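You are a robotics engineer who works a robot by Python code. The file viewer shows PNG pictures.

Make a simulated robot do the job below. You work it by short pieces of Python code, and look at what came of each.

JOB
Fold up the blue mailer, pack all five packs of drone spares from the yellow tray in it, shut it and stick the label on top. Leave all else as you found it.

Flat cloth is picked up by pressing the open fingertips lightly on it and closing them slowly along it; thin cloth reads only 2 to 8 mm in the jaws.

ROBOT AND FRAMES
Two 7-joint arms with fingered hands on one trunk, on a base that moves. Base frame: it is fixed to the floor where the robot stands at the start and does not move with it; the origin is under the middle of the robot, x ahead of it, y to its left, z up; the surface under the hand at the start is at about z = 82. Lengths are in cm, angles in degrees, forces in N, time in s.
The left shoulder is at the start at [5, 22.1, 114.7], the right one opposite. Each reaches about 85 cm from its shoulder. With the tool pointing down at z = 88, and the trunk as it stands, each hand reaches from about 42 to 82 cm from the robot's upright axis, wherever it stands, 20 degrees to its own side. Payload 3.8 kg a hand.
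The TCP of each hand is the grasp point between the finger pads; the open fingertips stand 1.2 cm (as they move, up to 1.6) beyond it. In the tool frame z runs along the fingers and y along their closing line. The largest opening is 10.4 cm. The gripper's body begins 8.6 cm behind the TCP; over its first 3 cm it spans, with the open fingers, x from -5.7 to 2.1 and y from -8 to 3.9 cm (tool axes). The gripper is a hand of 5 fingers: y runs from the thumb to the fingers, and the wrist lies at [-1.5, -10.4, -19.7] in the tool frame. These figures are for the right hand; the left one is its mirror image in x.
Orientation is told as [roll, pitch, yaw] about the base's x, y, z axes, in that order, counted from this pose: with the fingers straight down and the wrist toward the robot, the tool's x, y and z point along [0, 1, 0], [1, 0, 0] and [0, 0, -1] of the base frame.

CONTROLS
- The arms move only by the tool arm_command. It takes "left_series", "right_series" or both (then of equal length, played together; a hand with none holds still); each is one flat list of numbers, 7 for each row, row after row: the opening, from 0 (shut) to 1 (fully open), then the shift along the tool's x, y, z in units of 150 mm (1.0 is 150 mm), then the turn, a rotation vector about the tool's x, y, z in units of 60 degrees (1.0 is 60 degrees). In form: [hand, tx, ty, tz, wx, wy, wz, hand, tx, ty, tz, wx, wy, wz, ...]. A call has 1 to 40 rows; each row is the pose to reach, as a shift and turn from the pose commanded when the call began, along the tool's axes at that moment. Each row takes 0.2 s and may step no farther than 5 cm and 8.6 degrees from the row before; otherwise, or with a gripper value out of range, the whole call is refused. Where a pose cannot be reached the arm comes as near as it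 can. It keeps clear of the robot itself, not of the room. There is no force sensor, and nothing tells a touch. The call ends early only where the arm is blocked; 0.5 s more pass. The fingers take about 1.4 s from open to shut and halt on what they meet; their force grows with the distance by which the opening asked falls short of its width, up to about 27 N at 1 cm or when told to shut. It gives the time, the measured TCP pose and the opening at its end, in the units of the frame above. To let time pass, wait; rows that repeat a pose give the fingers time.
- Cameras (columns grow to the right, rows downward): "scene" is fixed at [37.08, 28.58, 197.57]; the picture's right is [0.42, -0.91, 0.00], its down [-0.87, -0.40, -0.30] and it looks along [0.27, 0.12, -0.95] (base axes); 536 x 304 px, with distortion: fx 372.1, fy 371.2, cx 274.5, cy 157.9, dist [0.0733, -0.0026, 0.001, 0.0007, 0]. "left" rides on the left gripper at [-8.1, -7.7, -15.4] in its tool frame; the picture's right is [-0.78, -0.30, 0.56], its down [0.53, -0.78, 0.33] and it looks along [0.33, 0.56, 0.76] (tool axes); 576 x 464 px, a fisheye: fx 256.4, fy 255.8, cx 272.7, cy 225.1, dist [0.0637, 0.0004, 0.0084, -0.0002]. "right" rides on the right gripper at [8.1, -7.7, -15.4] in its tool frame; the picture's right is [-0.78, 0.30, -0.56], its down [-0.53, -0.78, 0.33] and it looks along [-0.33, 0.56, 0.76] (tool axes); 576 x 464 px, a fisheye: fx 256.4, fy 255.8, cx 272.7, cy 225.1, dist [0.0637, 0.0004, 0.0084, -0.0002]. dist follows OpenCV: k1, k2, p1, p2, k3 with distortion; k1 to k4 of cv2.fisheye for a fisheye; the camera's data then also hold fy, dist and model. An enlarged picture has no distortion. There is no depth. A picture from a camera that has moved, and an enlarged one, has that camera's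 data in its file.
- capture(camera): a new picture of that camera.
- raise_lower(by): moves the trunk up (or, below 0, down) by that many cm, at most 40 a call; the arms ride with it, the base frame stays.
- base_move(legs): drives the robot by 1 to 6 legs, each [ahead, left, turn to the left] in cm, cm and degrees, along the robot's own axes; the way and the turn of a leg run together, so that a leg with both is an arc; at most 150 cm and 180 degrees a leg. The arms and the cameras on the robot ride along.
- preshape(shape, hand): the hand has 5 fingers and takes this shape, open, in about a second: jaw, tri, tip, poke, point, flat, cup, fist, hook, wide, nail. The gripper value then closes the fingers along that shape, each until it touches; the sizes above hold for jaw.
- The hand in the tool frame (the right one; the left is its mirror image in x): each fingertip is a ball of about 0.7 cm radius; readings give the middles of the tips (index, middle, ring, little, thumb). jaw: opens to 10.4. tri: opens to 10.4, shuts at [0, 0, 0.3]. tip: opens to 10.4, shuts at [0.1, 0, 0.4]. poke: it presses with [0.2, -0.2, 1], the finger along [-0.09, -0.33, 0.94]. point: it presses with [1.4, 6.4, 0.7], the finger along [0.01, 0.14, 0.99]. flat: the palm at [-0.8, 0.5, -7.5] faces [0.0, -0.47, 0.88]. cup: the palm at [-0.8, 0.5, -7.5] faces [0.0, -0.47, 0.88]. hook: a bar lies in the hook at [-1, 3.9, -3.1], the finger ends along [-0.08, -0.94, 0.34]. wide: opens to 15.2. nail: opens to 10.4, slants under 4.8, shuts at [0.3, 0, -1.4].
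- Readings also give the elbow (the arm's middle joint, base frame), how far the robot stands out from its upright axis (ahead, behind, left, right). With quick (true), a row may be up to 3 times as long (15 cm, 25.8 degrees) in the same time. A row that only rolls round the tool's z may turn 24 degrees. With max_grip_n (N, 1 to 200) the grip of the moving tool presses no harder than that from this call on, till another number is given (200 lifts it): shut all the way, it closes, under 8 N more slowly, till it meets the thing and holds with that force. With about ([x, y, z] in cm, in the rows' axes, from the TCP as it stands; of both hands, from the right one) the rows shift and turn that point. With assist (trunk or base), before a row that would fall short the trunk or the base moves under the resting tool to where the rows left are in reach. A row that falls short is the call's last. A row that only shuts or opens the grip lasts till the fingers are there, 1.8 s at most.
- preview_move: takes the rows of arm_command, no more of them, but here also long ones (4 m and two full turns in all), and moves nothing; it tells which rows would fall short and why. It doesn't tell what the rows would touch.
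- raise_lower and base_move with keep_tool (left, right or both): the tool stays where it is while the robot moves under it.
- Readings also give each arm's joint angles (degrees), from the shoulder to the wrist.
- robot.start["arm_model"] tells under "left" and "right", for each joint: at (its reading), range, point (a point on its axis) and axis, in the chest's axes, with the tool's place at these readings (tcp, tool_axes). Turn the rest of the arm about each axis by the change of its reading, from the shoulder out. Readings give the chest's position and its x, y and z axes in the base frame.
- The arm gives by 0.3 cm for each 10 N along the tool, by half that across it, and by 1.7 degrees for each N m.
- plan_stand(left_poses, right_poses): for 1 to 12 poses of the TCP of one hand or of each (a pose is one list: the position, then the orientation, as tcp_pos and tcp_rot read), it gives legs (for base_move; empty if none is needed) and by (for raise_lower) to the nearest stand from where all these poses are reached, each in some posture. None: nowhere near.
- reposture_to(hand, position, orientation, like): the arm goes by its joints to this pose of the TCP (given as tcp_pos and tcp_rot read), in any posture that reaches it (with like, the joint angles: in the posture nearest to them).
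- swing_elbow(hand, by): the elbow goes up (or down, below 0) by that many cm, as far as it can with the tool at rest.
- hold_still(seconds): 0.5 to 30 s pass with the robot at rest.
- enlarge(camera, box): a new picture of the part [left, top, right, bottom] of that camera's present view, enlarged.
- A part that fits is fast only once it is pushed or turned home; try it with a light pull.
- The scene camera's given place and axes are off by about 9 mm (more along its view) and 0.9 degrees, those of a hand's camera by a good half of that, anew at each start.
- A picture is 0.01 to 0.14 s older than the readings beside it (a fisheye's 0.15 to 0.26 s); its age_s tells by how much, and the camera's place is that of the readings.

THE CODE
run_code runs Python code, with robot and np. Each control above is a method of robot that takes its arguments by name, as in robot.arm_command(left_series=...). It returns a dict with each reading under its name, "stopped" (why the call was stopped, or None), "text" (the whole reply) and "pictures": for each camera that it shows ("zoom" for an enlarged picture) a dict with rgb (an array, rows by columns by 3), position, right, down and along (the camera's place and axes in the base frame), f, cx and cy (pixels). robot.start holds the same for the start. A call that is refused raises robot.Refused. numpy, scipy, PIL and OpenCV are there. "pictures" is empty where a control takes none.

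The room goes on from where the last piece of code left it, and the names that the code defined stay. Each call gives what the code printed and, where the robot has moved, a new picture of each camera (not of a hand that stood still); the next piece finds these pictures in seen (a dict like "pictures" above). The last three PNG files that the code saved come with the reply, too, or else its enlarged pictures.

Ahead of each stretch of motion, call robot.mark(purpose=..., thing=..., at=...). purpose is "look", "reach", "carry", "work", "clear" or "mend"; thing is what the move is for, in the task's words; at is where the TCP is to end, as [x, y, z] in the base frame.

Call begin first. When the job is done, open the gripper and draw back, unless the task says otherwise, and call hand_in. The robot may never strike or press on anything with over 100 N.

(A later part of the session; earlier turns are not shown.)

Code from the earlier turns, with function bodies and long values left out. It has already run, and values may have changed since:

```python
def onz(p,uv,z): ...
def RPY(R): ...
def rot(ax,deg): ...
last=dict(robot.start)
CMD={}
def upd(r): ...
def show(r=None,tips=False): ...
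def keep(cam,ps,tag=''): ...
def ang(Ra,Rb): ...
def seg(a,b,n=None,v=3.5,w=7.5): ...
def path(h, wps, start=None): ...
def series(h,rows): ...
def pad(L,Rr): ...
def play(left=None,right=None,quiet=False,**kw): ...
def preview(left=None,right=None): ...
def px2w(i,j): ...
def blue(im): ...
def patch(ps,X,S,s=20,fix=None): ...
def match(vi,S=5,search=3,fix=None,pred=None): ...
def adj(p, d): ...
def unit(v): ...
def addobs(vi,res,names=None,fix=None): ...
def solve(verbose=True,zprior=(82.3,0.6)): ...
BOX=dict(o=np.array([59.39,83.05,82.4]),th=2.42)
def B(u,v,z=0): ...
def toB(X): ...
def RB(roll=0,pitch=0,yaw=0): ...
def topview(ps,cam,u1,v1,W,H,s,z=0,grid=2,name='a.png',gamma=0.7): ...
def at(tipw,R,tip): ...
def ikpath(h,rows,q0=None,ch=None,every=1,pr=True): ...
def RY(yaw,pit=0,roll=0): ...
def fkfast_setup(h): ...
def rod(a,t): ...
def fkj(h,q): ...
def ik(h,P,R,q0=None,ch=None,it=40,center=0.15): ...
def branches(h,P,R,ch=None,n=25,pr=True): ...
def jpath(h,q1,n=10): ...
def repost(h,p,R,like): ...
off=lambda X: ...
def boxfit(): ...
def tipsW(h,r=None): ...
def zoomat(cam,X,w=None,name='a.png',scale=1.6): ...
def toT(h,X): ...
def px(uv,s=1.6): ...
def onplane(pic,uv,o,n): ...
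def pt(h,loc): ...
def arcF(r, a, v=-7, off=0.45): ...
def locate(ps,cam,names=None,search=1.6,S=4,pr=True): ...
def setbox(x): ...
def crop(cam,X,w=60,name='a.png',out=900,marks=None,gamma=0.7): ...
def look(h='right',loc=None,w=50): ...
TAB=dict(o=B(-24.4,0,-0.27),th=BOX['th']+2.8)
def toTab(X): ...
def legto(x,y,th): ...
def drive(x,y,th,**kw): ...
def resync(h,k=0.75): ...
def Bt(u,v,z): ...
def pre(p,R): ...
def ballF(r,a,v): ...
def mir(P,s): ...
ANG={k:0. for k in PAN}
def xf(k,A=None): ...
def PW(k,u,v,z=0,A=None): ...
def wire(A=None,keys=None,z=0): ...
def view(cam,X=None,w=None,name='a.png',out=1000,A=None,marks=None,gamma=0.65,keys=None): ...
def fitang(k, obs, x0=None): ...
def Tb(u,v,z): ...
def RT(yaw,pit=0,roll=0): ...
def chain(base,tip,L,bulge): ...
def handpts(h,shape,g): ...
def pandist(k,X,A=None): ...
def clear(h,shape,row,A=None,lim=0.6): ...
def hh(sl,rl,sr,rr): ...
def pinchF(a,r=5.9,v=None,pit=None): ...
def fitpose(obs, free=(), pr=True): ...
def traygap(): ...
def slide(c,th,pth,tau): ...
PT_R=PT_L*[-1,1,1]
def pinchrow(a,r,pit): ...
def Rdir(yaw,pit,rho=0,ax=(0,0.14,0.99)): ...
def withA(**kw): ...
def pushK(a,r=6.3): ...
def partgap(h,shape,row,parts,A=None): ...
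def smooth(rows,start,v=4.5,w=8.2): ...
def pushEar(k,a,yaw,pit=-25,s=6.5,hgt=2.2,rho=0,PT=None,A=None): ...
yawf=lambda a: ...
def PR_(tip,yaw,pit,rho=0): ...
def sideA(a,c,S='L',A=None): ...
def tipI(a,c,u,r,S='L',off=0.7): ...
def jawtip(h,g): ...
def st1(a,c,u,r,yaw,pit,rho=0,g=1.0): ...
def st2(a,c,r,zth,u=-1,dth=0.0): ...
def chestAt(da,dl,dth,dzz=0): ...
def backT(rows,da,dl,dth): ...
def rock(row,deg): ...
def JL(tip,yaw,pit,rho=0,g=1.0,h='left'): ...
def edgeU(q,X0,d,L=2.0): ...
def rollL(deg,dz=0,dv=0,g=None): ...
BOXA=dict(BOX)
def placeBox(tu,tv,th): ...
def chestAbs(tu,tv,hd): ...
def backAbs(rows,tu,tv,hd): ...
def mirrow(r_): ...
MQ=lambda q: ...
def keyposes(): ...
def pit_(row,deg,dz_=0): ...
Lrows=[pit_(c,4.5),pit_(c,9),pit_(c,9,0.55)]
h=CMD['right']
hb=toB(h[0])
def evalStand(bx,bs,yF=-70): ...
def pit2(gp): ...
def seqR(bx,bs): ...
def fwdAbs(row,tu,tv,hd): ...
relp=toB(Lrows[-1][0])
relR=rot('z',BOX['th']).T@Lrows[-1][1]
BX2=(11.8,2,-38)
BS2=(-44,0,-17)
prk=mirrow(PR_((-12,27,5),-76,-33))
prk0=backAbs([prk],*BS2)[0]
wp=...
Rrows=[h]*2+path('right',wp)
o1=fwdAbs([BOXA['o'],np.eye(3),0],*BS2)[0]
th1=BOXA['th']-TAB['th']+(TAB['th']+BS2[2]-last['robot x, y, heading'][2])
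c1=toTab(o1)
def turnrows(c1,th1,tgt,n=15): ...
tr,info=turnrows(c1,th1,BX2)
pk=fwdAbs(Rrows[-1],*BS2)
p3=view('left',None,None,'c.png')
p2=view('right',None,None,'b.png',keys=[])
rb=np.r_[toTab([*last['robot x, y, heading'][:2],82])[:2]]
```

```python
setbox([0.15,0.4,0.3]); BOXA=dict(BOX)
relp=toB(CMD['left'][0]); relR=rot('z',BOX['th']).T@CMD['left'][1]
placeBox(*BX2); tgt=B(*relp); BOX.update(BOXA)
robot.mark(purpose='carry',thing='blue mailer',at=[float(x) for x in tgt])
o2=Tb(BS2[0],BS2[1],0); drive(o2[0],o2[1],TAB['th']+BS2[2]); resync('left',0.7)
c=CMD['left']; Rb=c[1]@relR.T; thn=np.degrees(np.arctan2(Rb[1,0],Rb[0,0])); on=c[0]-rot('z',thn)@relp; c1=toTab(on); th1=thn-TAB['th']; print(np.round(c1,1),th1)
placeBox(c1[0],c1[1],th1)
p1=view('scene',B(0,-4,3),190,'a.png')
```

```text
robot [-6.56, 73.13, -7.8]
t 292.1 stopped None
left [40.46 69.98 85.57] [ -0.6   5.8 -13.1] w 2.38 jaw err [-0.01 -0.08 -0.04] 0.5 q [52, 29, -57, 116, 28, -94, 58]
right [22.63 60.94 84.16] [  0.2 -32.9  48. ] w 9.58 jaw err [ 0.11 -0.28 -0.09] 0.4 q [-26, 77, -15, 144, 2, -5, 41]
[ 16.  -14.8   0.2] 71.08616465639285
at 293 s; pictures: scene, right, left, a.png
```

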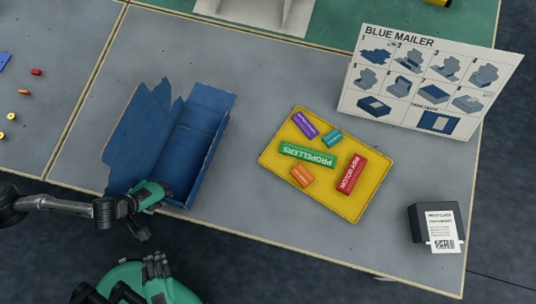

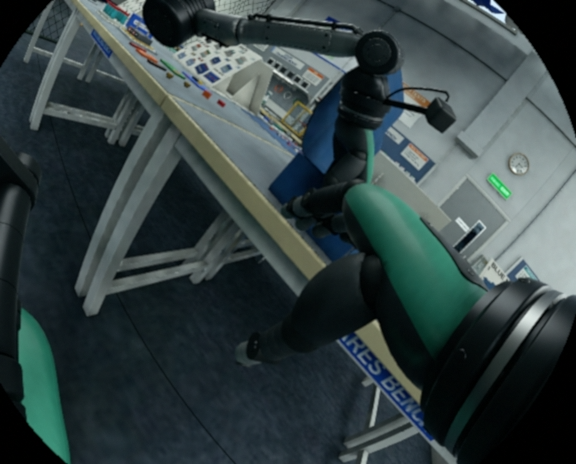

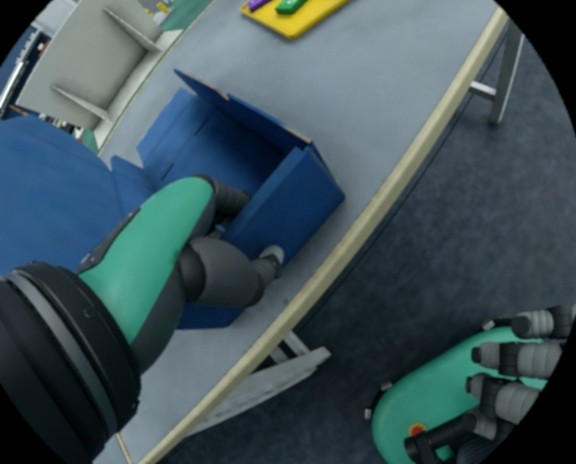

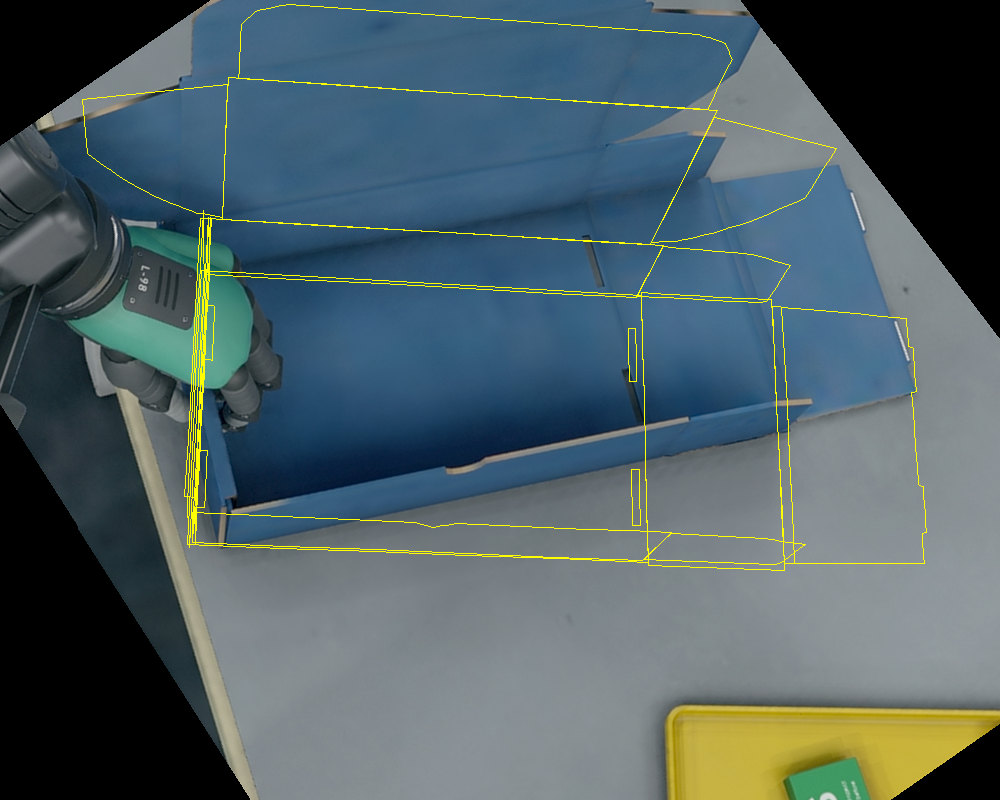

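```python
obs=[(p1,(586,236),'base',(6,-12.17,0)),(p1,(601,287),'base',(2.7,-12.17,0)),(p1,(626,369),'base',(-2.7,-12.17,0)),(p1,(839,165),'IR',(7.58,-28.85,0)),(p1,(916,392),'IR',(-7.58,-28.85,0)),(p1,(688,420),'F',(-15.9,-12.5,-.14)),(p1,(232,510),'F',(-15.9,12.5,-.14)),(p1,(223,544),'SL',(-8.3,12.8,-.14)),(p1,(182,77),'lid',(31.95,11.75,0))]
fitpose(obs,free=('F','K')); print(last['left_fingertips'])
BOXA=dict(BOX); c1=toTab(BOX['o']); th1=BOX['th']-TAB['th']
axu=rot('z',BOX['th'])[:,0]; tw=tipsW('left'); pv=(tw[4]+tw[:2].mean(0))/2; print(np.round(toB(tw),1))
Lp=pit_(CMD['left'],-16,0.5); relp=toB(Lp[0]); relR=rot('z',BOX['th']).T@Lp[1]
for BXt in ((11.8,2,-38),(11.8,2,-33),(11,0,-33)):
    tr,info=turnrows(c1,th1,BXt,16); BOX.update(BOXA); print(BXt,[i[2] for i in info]); ikpath('left',tr); print(robot.preview_move(left_series=series('left',[Lp]+tr))['text'].split('\n')[0])
```

```text
fit [ 3.05  0.66 14.39 85.58 91.28] res [ 1. -2.  1. -2.  0. -0.  2. -0.  1.  1.  1. -1. -2.  1. -3.  3. -1.  0.] tab [ 16.32 -11.67   0.27] 85.47455817359133
[[-0.62, 3.02, 0.39], [1.2, 2.59, 0.44], [2.69, 2.21, -0.02], [4.21, 4.03, -1.24], [-0.43, 0.97, -0.45]]
[[-2.  11.8  2.5]
 [-0.1 11.7  2.5]
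 [ 1.4 11.5  3. ]
 [ 2.2  9.2  4. ]
 [-1.2 13.6  3.6]]
(11.8, 2, -38) [14.8, 14.6, 13.1, 11.0, 9.0, 7.3, 7.5, 8.8, 9.6, 9.3, 9.3, 11.1, 14.2, 17.9, 21.5, 24.1]
left max err 3.82 end q [90, 22, -76, 4, 107, -113, -143] elbow [ 30.48  98.64 111.55]
left hand would fall short: row 17 (row 17: the arm is stretched; short by 1.9 cm and 7.0 degrees; the last pose is in reach with the trunk moved by -5.0 cm; with assist the robot looks for a place from which the rows are in reach)
(11.8, 2, -33) [14.9, 14.8, 13.6, 11.6, 9.7, 7.9, 7.4, 8.6, 9.8, 9.5, 9.1, 10.0, 12.5, 15.8, 19.4, 22.4]
left max err 0.82 end q [87, 22, -67, 4, 103, -113, -139] elbow [ 30.29  98.83 110.23]
left hand would fall short: row 17 (row 17: the arm is stretched; short by 0.6 cm and 2.0 degrees; the last pose is in reach with the trunk moved by -15.0 cm; with assist the robot looks for a place from which the rows are in reach)
(11, 0, -33) [14.5, 14.1, 12.5, 10.3, 8.1, 6.2, 6.0, 7.2, 8.1, 7.7, 7.6, 9.2, 12.1, 15.7, 19.1, 21.7]
left max err 0.09 end q [84, 24, -63, 11, 102, -113, -134] elbow [ 29.98  99.68 109.34]
every row is in reach
at 298 s; pictures: scene
```

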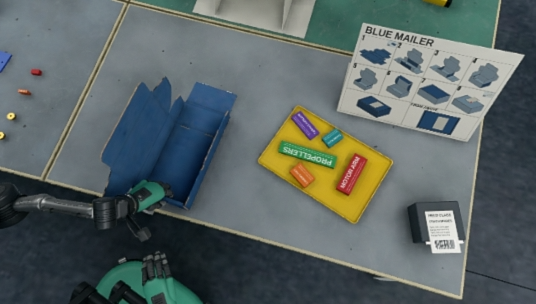

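```python
tr,info=turnrows(c1,th1,(11,1,-33),17); BOX.update(BOXA); print(info)
rows=seg(CMD['left'],Lp,n=2,w=8.3)+smooth(tr[:11],Lp,v=4.6,w=8.3)
print(len(rows)); r=play(rows)
def boxFromHand():
    c=CMD['left']; Rb=c[1]@relR.T; thn=np.degrees(np.arctan2(Rb[1,0],Rb[0,0])); on=c[0]-rot('z',thn)@relp; t=toTab(on); placeBox(t[0],t[1],thn-TAB['th']); print('nominal',np.round(t,1),round(thn-TAB['th'],1))
boxFromHand()
p1=view('scene',B(0,-4,3),190,'a.png'); print(last['left_fingertips'])
```

```text
[(79, [1.0, -7.0], 14.7), (72, [1.0, -3.0], 14.5), (65, [1.0, -0.0], 13.4), (58, [1.0, 3.0], 11.4), (51, [1.0, 6.0], 9.4), (44, [2.0, 8.0], 7.6), (37, [3.0, 10.0], 6.6), (30, [4.0, 12.0], 7.4), (23, [5.0, 14.0], 8.6), (16, [7.0, 15.0], 8.9), (9, [8.0, 15.0], 8.6), (2, [10.0, 15.0], 8.7), (-5, [12.0, 15.0], 10.4), (-12, [14.0, 15.0], 13.2), (-19, [15.0, 15.0], 16.5), (-26, [17.0, 14.0], 19.8), (-33, [18.0, 13.0], 22.3)]
13
t 303.4 stopped None
left [42.56 96.94 85.66] [  4.3  -9.1 -89.8] w 2.2 jaw err [0.07 0.07 0.07] 0.3 q [50, 79, -53, 98, 125, -62, -82]
right [22.67 60.98 84.16] [  0.2 -32.8  48. ] w 9.58 jaw err [ 0.15 -0.24 -0.09] 0.3 q [-26, 77, -15, 144, 2, -5, 41]
nominal [11.   1.   0.3] 8.8
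[[-0.65, 2.75, 0.34], [1.13, 2.66, 0.39], [2.85, 2.5, -0.04], [4.24, 3.96, -1.24], [-0.09, 1.01, -0.56]]
at 304 s; pictures: scene, left, a.png
```

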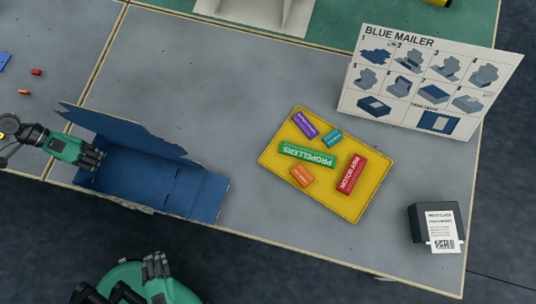

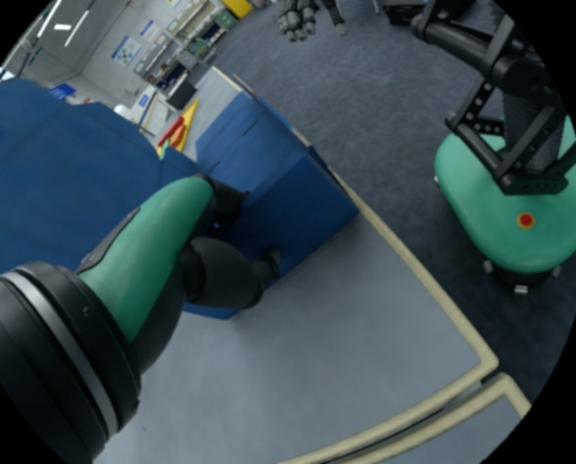

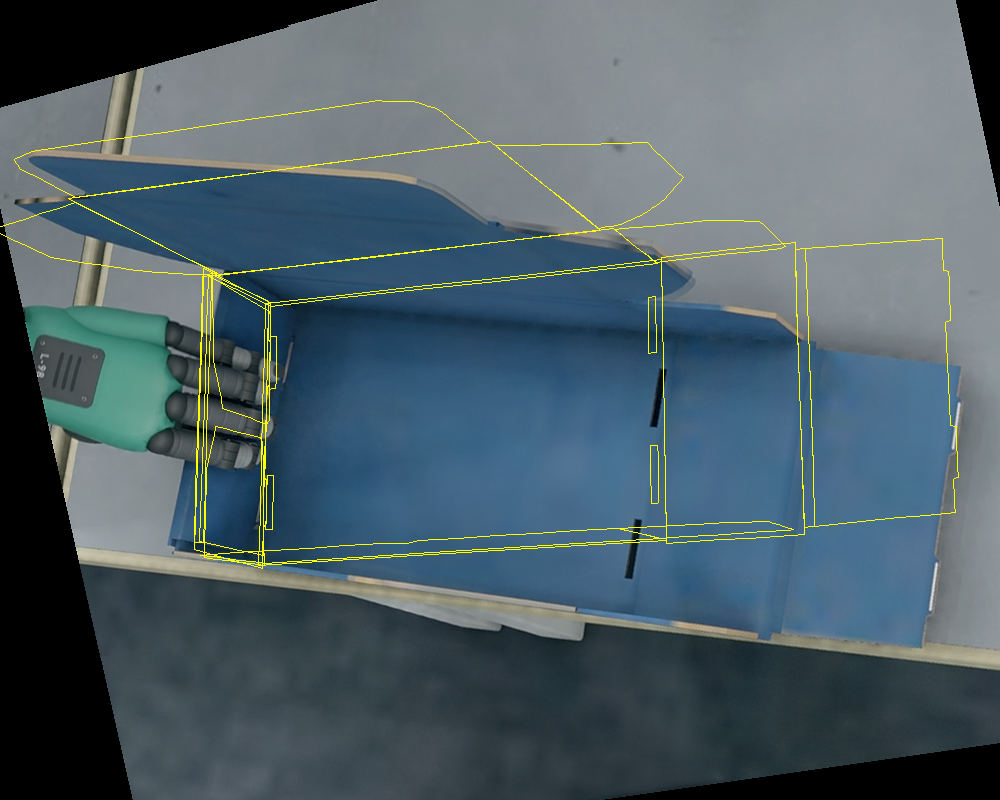

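```python
obs=[(p1,(663,370),'base',(6,-12.17,0)),(p1,(654,426),'base',(2.7,-12.17,0)),(p1,(638,520),'base',(-2.7,-12.17,0)),(p1,(629,578),'base',(-6,-12.17,0)),(p1,(961,366),'IR',(7.58,-28.85,0)),(p1,(922,646),'IR',(-7.58,-28.85,0)),(p1,(576,609),'F',(-15.9,-12.5,-.14)),(p1,(176,553),'F',(-15.9,12.5,-.14))]
fitpose(obs,free=('F',))
p1=view('scene',B(0,-4,3),190,'a.png')
q1=view('scene',B(0,12,2),90,'b.png',keys=[],gamma=0.45)
print(np.round(toB(tipsW('left')),1))
```

```text
fit [ -2.03   0.31 -10.28  85.85] res [-1. -1. -1. -0.  0. -1.  0. -1. -2.  1. -1.  1.  5.  1. -1. -1.] tab [8.95 0.99 0.27] -1.4693775427872016
[[-1.9 11.6  3.4]
 [-0.1 11.4  3.4]
 [ 1.6 11.4  4. ]
 [ 2.7 10.   5.5]
 [-1.1 13.3  4. ]]
at 309 s; pictures: a.png, b.png
```

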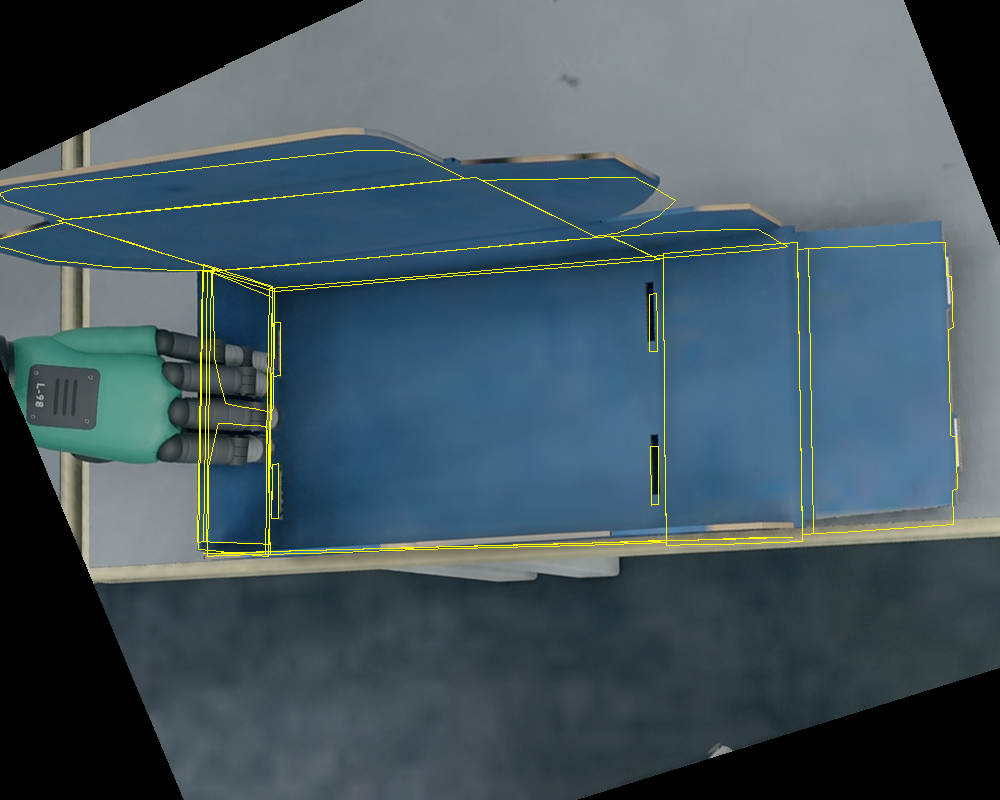

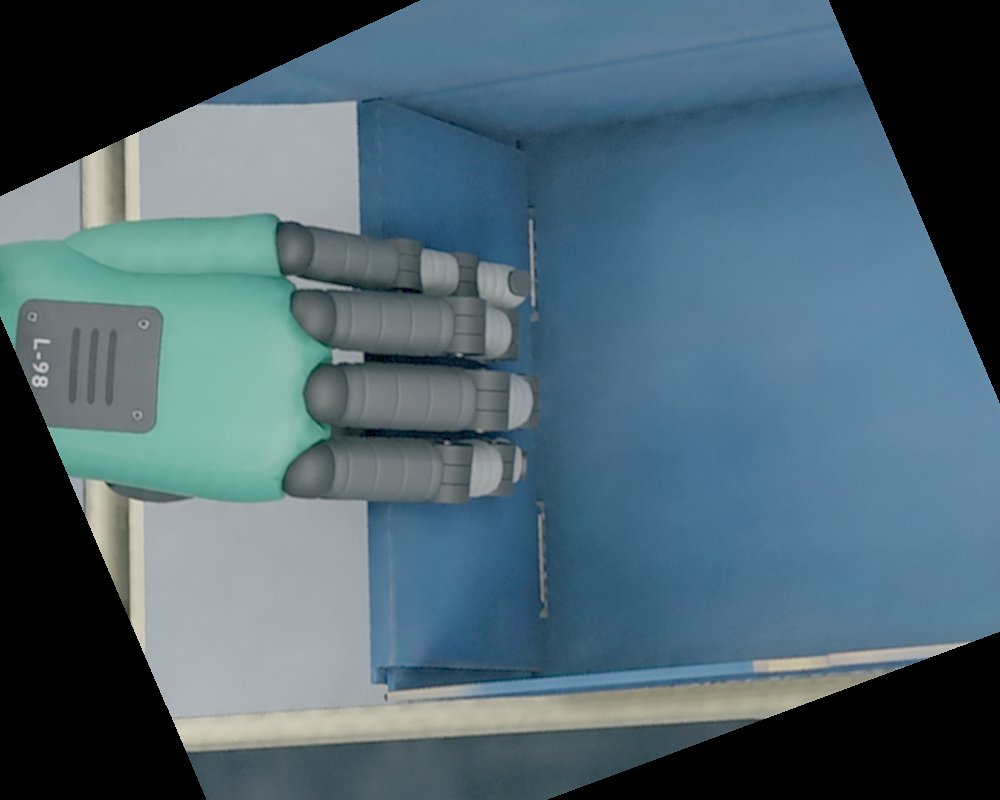

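```python
setbox([0.35,0,1.5]); BOXA=dict(BOX); c1=toTab(BOX['o']); th1=BOX['th']-TAB['th']
relp=toB(CMD['left'][0]); relR=rot('z',BOX['th']).T@CMD['left'][1]; pvB=toB((tipsW('left')[4]+tipsW('left')[:2].mean(0))/2)
BX2=(11.6,1.5,-38); rows=[]
for t in np.linspace(0,1,8)[1:]:
    s=np.sin(t*np.pi/2)*0.5+0.5*t
    placeBox(c1[0]+(BX2[0]-c1[0])*s,c1[1]+(BX2[1]-c1[1])*s,th1+(BX2[2]-th1)*s); rows.append([B(*relp),rot('z',BOX['th'])@relR,0.0])
axu=rot('z',BOX['th'])[:,0]; pv=B(*pvB); e=rows[-1]
rows+=[pit_(e,7,-0.5),pit_(e,14,-0.9),pit_(e,14,-1.05)]
r=preview(rows)
if 'every row' in r['text']:
    r=play(rows)
    p1=view('scene',B(0,-4,3),190,'a.png')
```

```text
left hand would fall short: row 7 (row 7: the arm is stretched; short by 0.4 cm and 1.0 degrees; another posture of the arm reaches the last pose; with assist the robot looks for a place from which the rows are in reach)
left fingertips at the last pose, as now bent (base frame): [[51.6, 95.2, 84.4], [53.2, 94.2, 84.5], [54.7, 93.4, 85.0], [54.8, 91.2, 86.0], [53.0, 96.3, 85.5]]
at 311 s; pictures: scene
```

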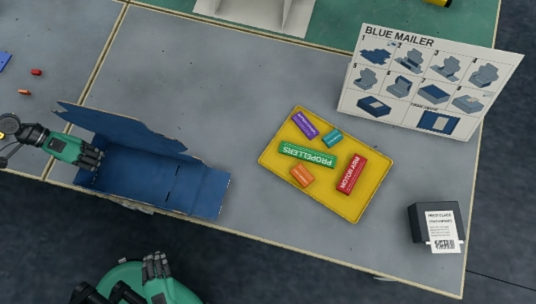

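```python
BX2=(11.2,0.5,-37); rows=[]
for t in np.linspace(0,1,8)[1:]:
    s=np.sin(t*np.pi/2)*0.5+0.5*t
    placeBox(c1[0]+(BX2[0]-c1[0])*s,c1[1]+(BX2[1]-c1[1])*s,th1+(BX2[2]-th1)*s); rows.append([B(*relp),rot('z',BOX['th'])@relR,0.0])
axu=rot('z',BOX['th'])[:,0]; pv=B(*pvB); e=rows[-1]; rows[-1]=pit_(e,2,-0.1)
rows+=[pit_(e,8,-0.5),pit_(e,14,-0.9),pit_(e,14,-1.05)]
r=preview(rows)
if 'every row' in r['text']:
    r=play(rows)
    p1=view('scene',B(0,-4,3),190,'a.png'); print(np.round(toB(tipsW('left')),1))
```

```text
every row is in reach
left fingertips at the last pose, as now bent (base frame): [[51.2, 94.2, 84.4], [52.8, 93.2, 84.5], [54.2, 92.5, 85.0], [54.4, 90.4, 86.0], [52.5, 95.3, 85.5]]
t 315.4 stopped None
left [53.42 95.97 85.46] [   2.5    4.3 -126.9] w 2.34 jaw err [-0.04  0.01  0.48] 0.5 q [78, 40, -64, 49, 102, -100, -112]
right [22.71 60.92 84.26] [  0.3 -32.8  47.9] w 9.58 jaw err [ 0.19 -0.3   0.01] 0.3 q [-26, 77, -14, 144, 2, -5, 41]
[[-2.1 11.5  2.5]
 [-0.3 11.5  2.7]
 [ 1.3 11.6  3.2]
 [ 2.4  9.7  4.1]
 [-1.6 13.3  3.5]]
at 316 s; pictures: scene, left, a.png
```

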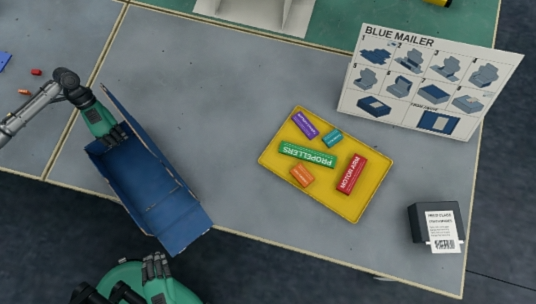

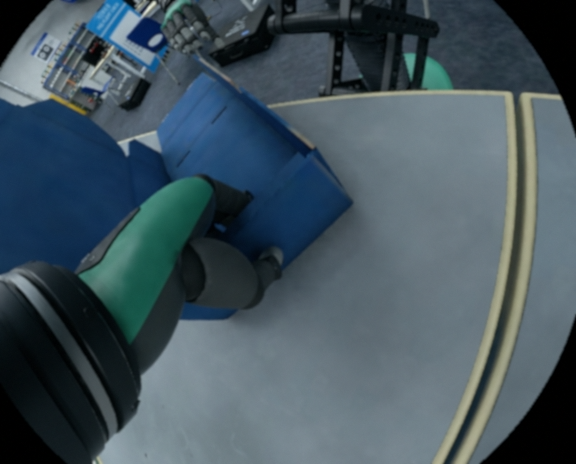

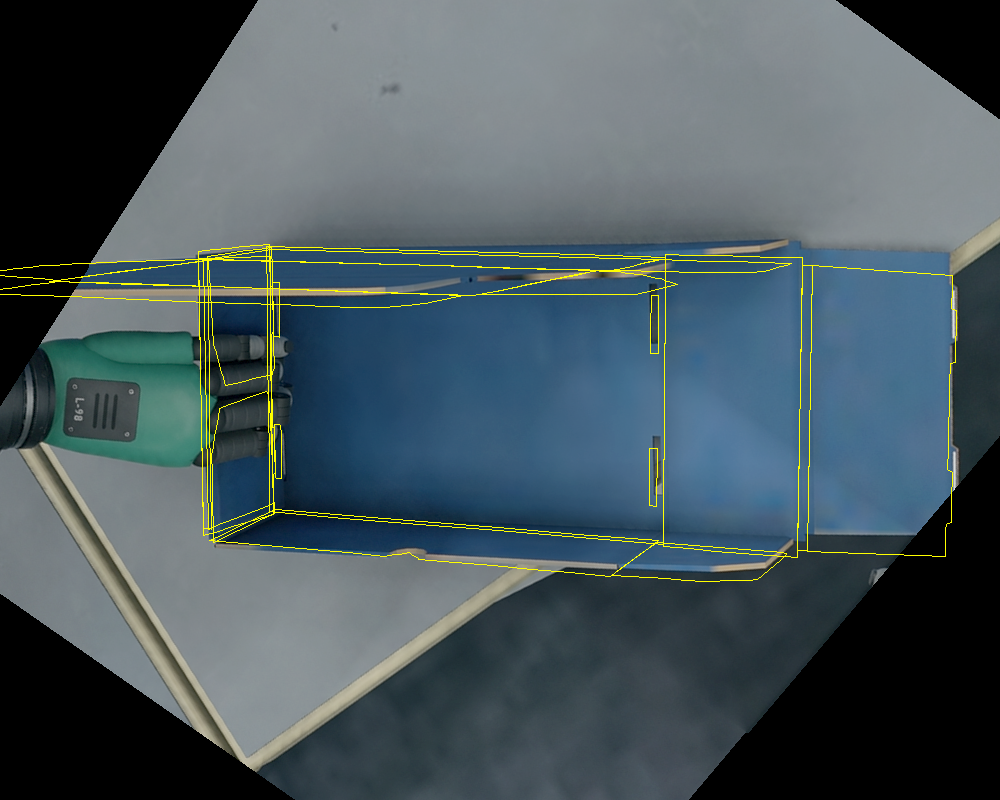

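```python
obs=[(p1,(653,284),'base',(6,-12.17,0)),(p1,(656,436),'base',(-2.7,-12.17,0)),(p1,(659,494),'base',(-6,-12.17,0)),(p1,(949,253),'IR',(7.58,-28.85,0)),(p1,(801,241),'SR',(8.3,-20.65,0)),(p1,(806,541),'SR',(-8.3,-20.65,0)),(p1,(616,567),'F',(-15.9,-12.5,-.14)),(p1,(216,545),'F',(-15.9,12.5,-.14)),(p1,(470,279),'lid',(31.95,-11.75,-.14))]
fitpose(obs,free=('F','K'))
c=CMD['left']; cb=toB(c[0]); print(np.round(cb,1))
wp=[(c[0]+[0,0,0.45],None,0.3,9),(c[0]+[0,0,0.9],None,0.56,9),(B(cb[0],cb[1]-1,7),RY(-88,3),0.56,3.5),(B(-1.3,10.5,10.5),RY(-75,0),0.5),(B(-1.5,3,9.5),RY(-30,0),0.45),(B(-1.6,-0.6,4),RY(0,0),0.45)]
rows=path('left',wp)
for r_ in rows[2:]: print(np.round(toB(r_[0]),1),clear('left','jaw',r_,None,0.6))
r=preview(rows)
```

```text
fit [ 0.28 -0.12  1.84 85.9  91.33] res [ 1. -1.  1.  1. -1.  1.  2. -1. -1. -1. -2.  0.  1. -0. -1.  0.  0. -0.] tab [11.35  0.24  0.27] -35.15795755044708
[-0.8 14.4  2.6]
[-0.8 13.9  5.3] 
[-0.8 13.4  7. ] 
[-1.  12.   8.7] 
[-1.3 10.5 10.5] 
[-1.3  9.4 10.4] 
[-1.4  8.4 10.2] 
[-1.4  7.3 10.1] 
[-1.4  6.2  9.9] 
[-1.4  5.1  9.8] 
[-1.5  4.1  9.6] 
[-1.5  3.   9.5] 
[-1.5  2.3  8.4] 
[-1.5  1.6  7.3] 
[-1.6  0.8  6.2] 
[-1.6  0.1  5.1] 
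[-1.6 -0.6  4. ] 
every row is in reach
left fingertips at the last pose, as now bent (base frame): [[48.5, 80.9, 86.0], [49.0, 82.7, 86.1], [49.3, 84.3, 86.5], [51.7, 84.9, 87.6], [46.9, 82.1, 86.9]]
at 318 s; pictures: scene
```

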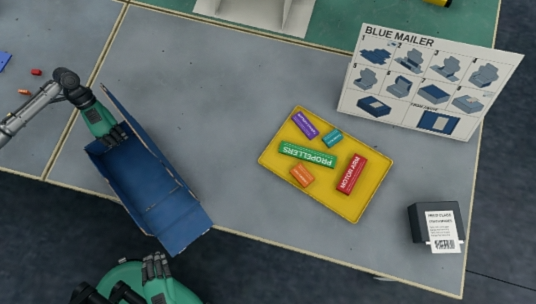

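```python
c=CMD['left']; rows=[[c[0],c[1],0.56]]+path('left',wp[2:],start=[c[0],c[1],0.56])
robot.mark(purpose='reach',thing='floor of the blue mailer',at=[float(x) for x in B(-1.6,-0.8,1.1)])
r=play(rows,quiet=True)
r=upd(robot.preshape(shape='point',hand='right')); CMD['right'][2]=1.0; show(r)
resync('left',0.85); resync('right',0.8)
p1=view('scene',B(0,-4,3),190,'a.png')
q1=view('scene',B(0,12,2),90,'b.png',keys=[],gamma=0.45)
p3=view('left',None,None,'c.png')
```

```text
t 325.1 stopped None
left [46.18 82.79 86.37] [  0.   -0.1 -25.3] w 4.66 jaw err [-0.05 -0.    0.02] 0.3 q [66, 61, -69, 118, 49, -62, 43]
right [22.77 61.05 84.2 ] [  0.1 -32.7  47.9] w 0.03 point err [ 0.25 -0.17 -0.05] 0.2 q [-26, 77, -15, 144, 2, -5, 41]
at 325 s; pictures: scene, right, left, a.png, b.png, c.png
```

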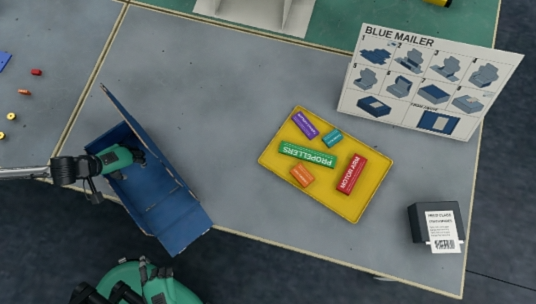

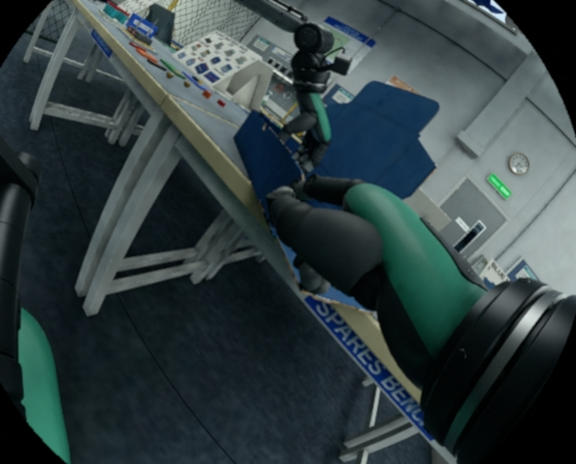

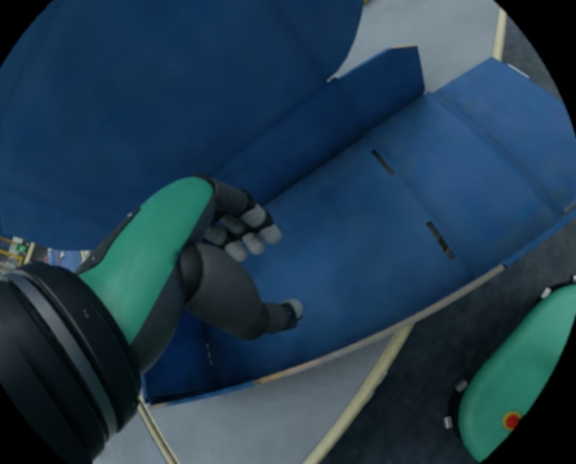

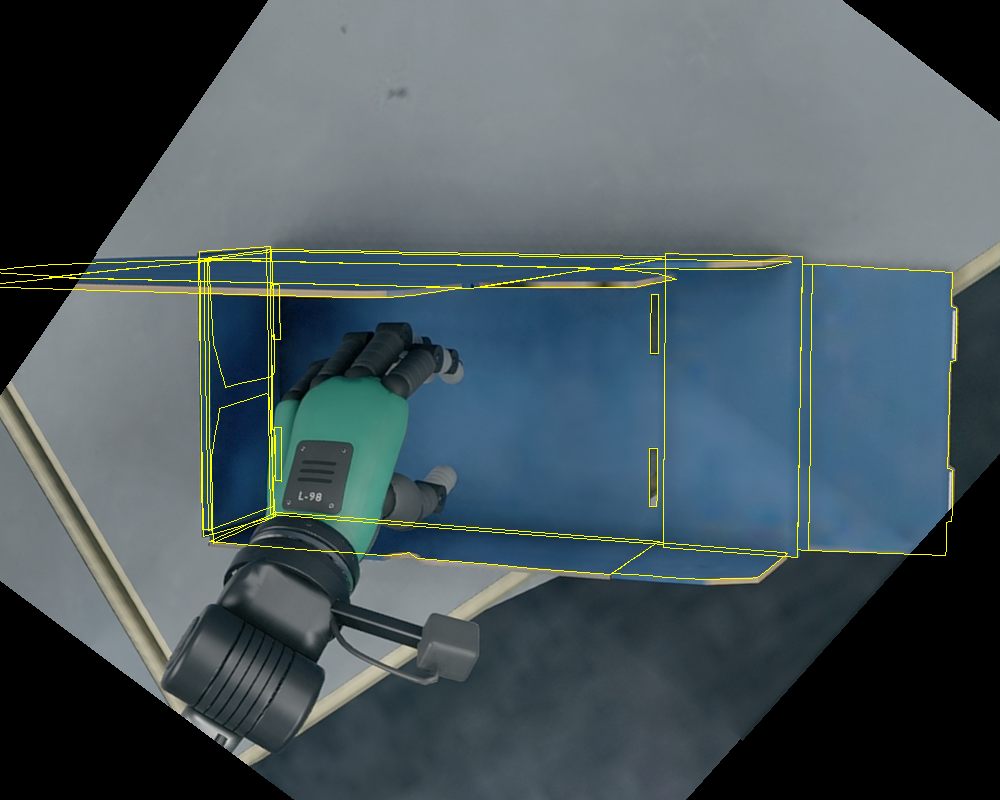

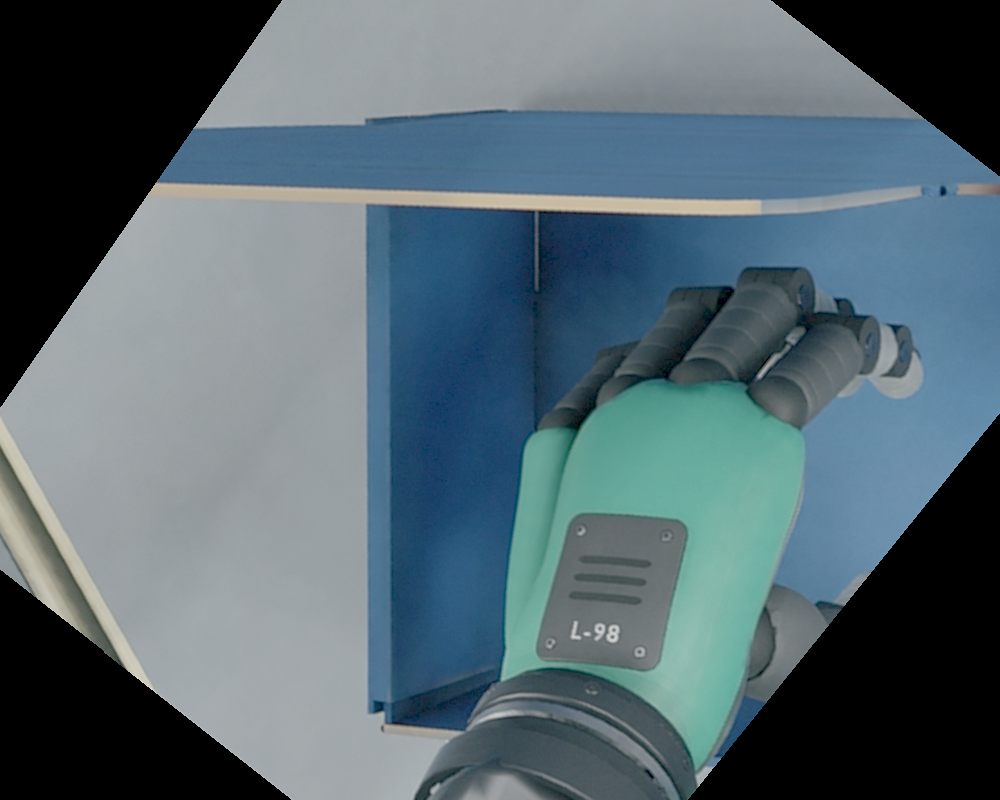

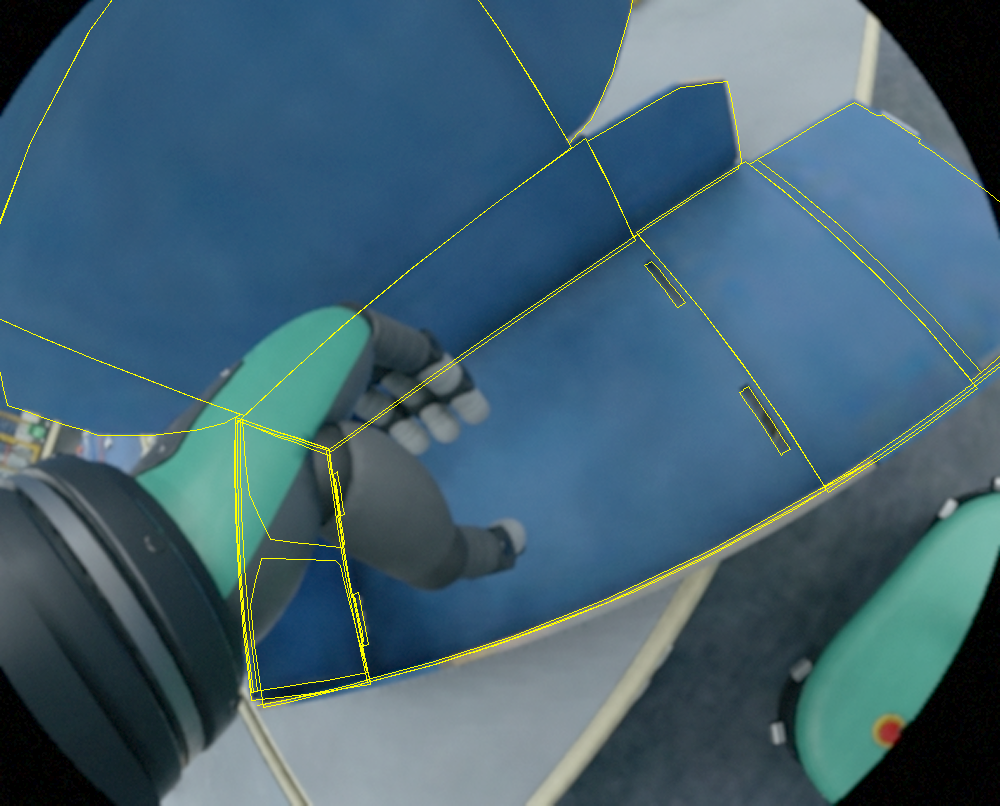

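```python
ANG['K']=91.3
def PRr(tip,yaw,pit,rho=0):
    R_=Rdir(yaw,pit,rho); return [at(B(*tip),R_,PT_R),R_,1.0]
def earR(k,a,yaw,pit,s=6.5,hgt=1.7,A=None): return pushEar(k,a,yaw,pit,s,hgt,0,PT_R,A)
Lh=path('left',[(B(0.3,2.3,2.2),None,0.86,2.5),(B(0.45,2.5,0.6),None,0.86,1.0)])+[[B(0.45,2.5,0.35),CMD['left'][1],0.86],[B(0.8,2.5,0.35),CMD['left'][1],0.93],[B(1.15,2.5,0.3),CMD['left'][1],1.0]]
for r_ in Lh[1:]: print(np.round(toB(r_[0]),1),clear('left','jaw',[r_[0]+[0,0,max(0,83.5-r_[0][2])],r_[1],r_[2]],None,0.7))
A0=withA(K=89.5)
appF=[PRr((-11,-22.5,3),72,-33),PRr((-10,-19.4,1.8),68,-32)]
Es=[0,15,30,45,60,75,90,105,117,126,133]
arcF_=[earR('eFR',a,np.interp(a,[0,45],[67,71]),np.interp(a,[0,45],[-32,-25]),A=A0) for a in Es]
wayK=[PRr((-1.7,-12,1.9),73,-25),PRr((-0.8,-16,2.4),82,-26),PRr((3,-20.3,2.4),96,-28),PRr((7,-22.3,2.2),108,-30),PRr((9.6,-21.9,2),114,-30),PRr((9.9,-19.4,1.9),117,-30)]
arcK_=[earR('eKR',a,np.interp(a,[0,60,100,130],[117,105,85,72]),np.interp(a,[0,45],[-30,-25]),6.5,1.9,A=A0) for a in Es[:-1]+[131]]
for a,r_ in zip(Es,arcF_): print('F',a,clear('right','point',r_,withA(K=89.5,eFR=a),0.15),'|',hh('jaw',Lh[-1],'point',r_))
for r_ in wayK[1:]: print('w',clear('right','point',r_,withA(K=89.5,eFR=86),0.6))
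for a,r_ in zip(Es,arcK_): print('K',a,clear('right','point',r_,withA(K=89.5,eFR=86,eKR=a),0.15))
R1=smooth(appF,CMD['right'],v=2); print(len(R1),len(Lh))
allR=R1+smooth(arcF_,R1[-1],v=2.5)+smooth(wayK,arcF_[-1],v=4)+smooth(arcK_,wayK[-1],v=2.5); print(len(allR))
q=None; qs=[]
for r_ in allR: q,e=ik('right',r_[0],r_[1],q,it=20); qs.append((int(q[5]),round(e,1)))
print(qs); r=preview(Lh,allR)
```

```text
[0.3 2.3 2.2] 
[0.4 2.4 1.4] base:idxT 0.4 base:midT 0.3 base:thT 0.5 table:idxT 0.7 table:midT 0.6
[0.4 2.5 0.6] base:idxT 0.1 base:midT 0.1 base:ringT 0.5 base:thT 0.2 K:mid2 0.7 K:mid3 0.7 table:idxT 0.4 table:midT 0.3 table:thT 0.5
[0.4 2.5 0.3] base:idxT 0.1 base:midT 0.1 base:ringT 0.5 base:thT 0.2 K:mid2 0.7 K:mid3 0.7 table:idxT 0.4 table:midT 0.3 table:thT 0.5
[0.8 2.5 0.3] base:idxT 0.2 base:midT 0.1 base:ringT 0.5 base:thT 0.2 K:idx1 0.6 K:idx2 0.4 K:idx3 0.4 K:mid1 0.3 K:mid2 0.1 K:mid3 0.1 K:ring2 0.5 K:ring3 0.5 table:idxT 0.4 table:midT 0.3 table:thT 0.5
[1.2 2.5 0.3] base:idxT 0.2 base:midT 0.1 base:ringT 0.5 base:thT 0.2 K:idx1 0.3 K:idx2 -0.1 K:idx3 -0.1 K:idxT 0.3 K:lit2 0.7 K:lit3 0.5 K:litT 0.4 K:mid1 -0.1 K:mid2 -0.4 K:mid3 -0.4 K:midT 0.2 K:ring1 0.5 K:ring2 0.0 K:ring3 0.0 K:ringT 0.2 table:idxT 0.4 table:midT 0.3 table:thT 0.5
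F 0 eFR:idx2 -0.1 eFR:idx3 -0.1 eFR:idxT -0.0 | 15.9 cam/idx2
F 15 eFR:idx2 0.1 eFR:idx3 0.1 eFR:idxT -0.0 | 15.6 cam/idx2
F 30 eFR:idx3 0.1 eFR:idxT -0.0 | 15.1 cam/idx1
F 45 eFR:idxT 0.0 | 14.4 cam/idx1
F 60 eFR:idxT 0.0 | 13.7 cam/idx1
F 75 eFR:idxT 0.0 | 12.8 cam/idx1
F 90 eFR:idxT 0.0 | 11.8 cam/idx1
F 105 eFR:idxT 0.0 | 10.8 cam/idx1
F 117 eFR:idxT 0.0 | 10.0 cam/idx1
F 126 eFR:idxT 0.0 | 9.3 cam/idx1
F 133 eFR:idxT 0.0 | 8.9 cam/idx1
w 
w 
w 
w 
w 
K 0 eKR:idxT 0.0
K 15 eKR:idxT 0.0
K 30 eKR:idxT 0.0
K 45 eKR:idxT 0.0
K 60 eKR:idxT 0.0
K 75 eKR:idxT 0.0
K 90 eKR:idxT 0.0
K 105 eKR:idxT 0.0
K 117 eKR:idxT 0.0
K 126 eKR:idxT 0.0
K 133 
4 7
35
[(-6, np.float64(0.0)), (-7, np.float64(0.0)), (-12, np.float64(0.0)), (-17, np.float64(0.0)), (-17, np.float64(0.0)), (-18, np.float64(0.0)), (-20, np.float64(0.0)), (-22, np.float64(0.0)), (-23, np.float64(0.0)), (-24, np.float64(0.0)), (-26, np.float64(0.0)), (-28, np.float64(0.0)), (-30, np.float64(0.0)), (-31, np.float64(0.0)), (-32, np.float64(0.0)), (-26, np.float64(0.0)), (-19, np.float64(0.0)), (-16, np.float64(0.0)), (-30, np.float64(0.0)), (-47, np.float64(0.0)), (-62, np.float64(0.0)), (-76, np.float64(0.0)), (-88, np.float64(0.0)), (-92, np.float64(0.0)), (-90, np.float64(0.0)), (-84, np.float64(0.0)), (-79, np.float64(0.0)), (-73, np.float64(0.0)), (-69, np.float64(0.0)), (-60, np.float64(0.0)), (-51, np.float64(0.0)), (-45, np.float64(0.0)), (-42, np.float64(0.0)), (-41, np.float64(0.0)), (-41, np.float64(0.0))]
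every row is in reach
left fingertips at the last pose, as now bent (base frame): [[52.6, 82.5, 82.3], [53.2, 84.1, 82.3], [54.0, 85.5, 82.7], [54.9, 86.9, 83.9], [47.3, 85.7, 82.4]]
right fingertips at the last pose, as now bent (base frame): [[46.5, 73.6, 84.5], [42.3, 65.6, 86.3], [43.1, 64.3, 86.7], [43.9, 63.2, 86.9], [43.5, 71.1, 85.6]]
at 325 s; pictures: scene
```

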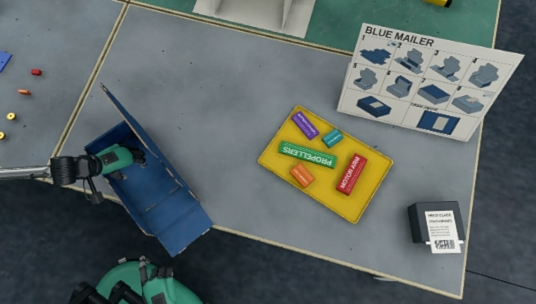

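```python
robot.mark(purpose='reach',thing='front ear of the blue mailer',at=[float(x) for x in R1[-1][0]])
r=play(Lh+[Lh[-1]],[CMD['right']]*3+smooth(appF,CMD['right'],v=1.7))
p1=view('scene',B(0,-4,3),190,'a.png',A=A0)
p3=view('left',None,None,'c.png',A=A0)
print(np.round(toB(tipsW('left')),1))
```

```text
t 327.9 stopped None
left [50.08 84.38 83.11] [  0.2  -1.1 -25.3] w 10.19 jaw err [ 0.03 -0.02  0.46] 1.0 q [64, 58, -69, 108, 49, -55, 37]
right [27.67 64.63 81.17] [ -0.2 -31.9  42.8] w 0.03 point err [ 0.14 -0.23  0.21] 0.4 q [4, 61, -44, 135, 5, -17, 33]
[[ 7.1  1.9  0.5]
 [ 7.5  3.6  0.6]
 [ 7.2  5.2  0.8]
 [ 6.6  6.8  2.5]
 [-4.8  2.5  0.6]]
at 328 s; pictures: scene, right, left, a.png, c.png
```

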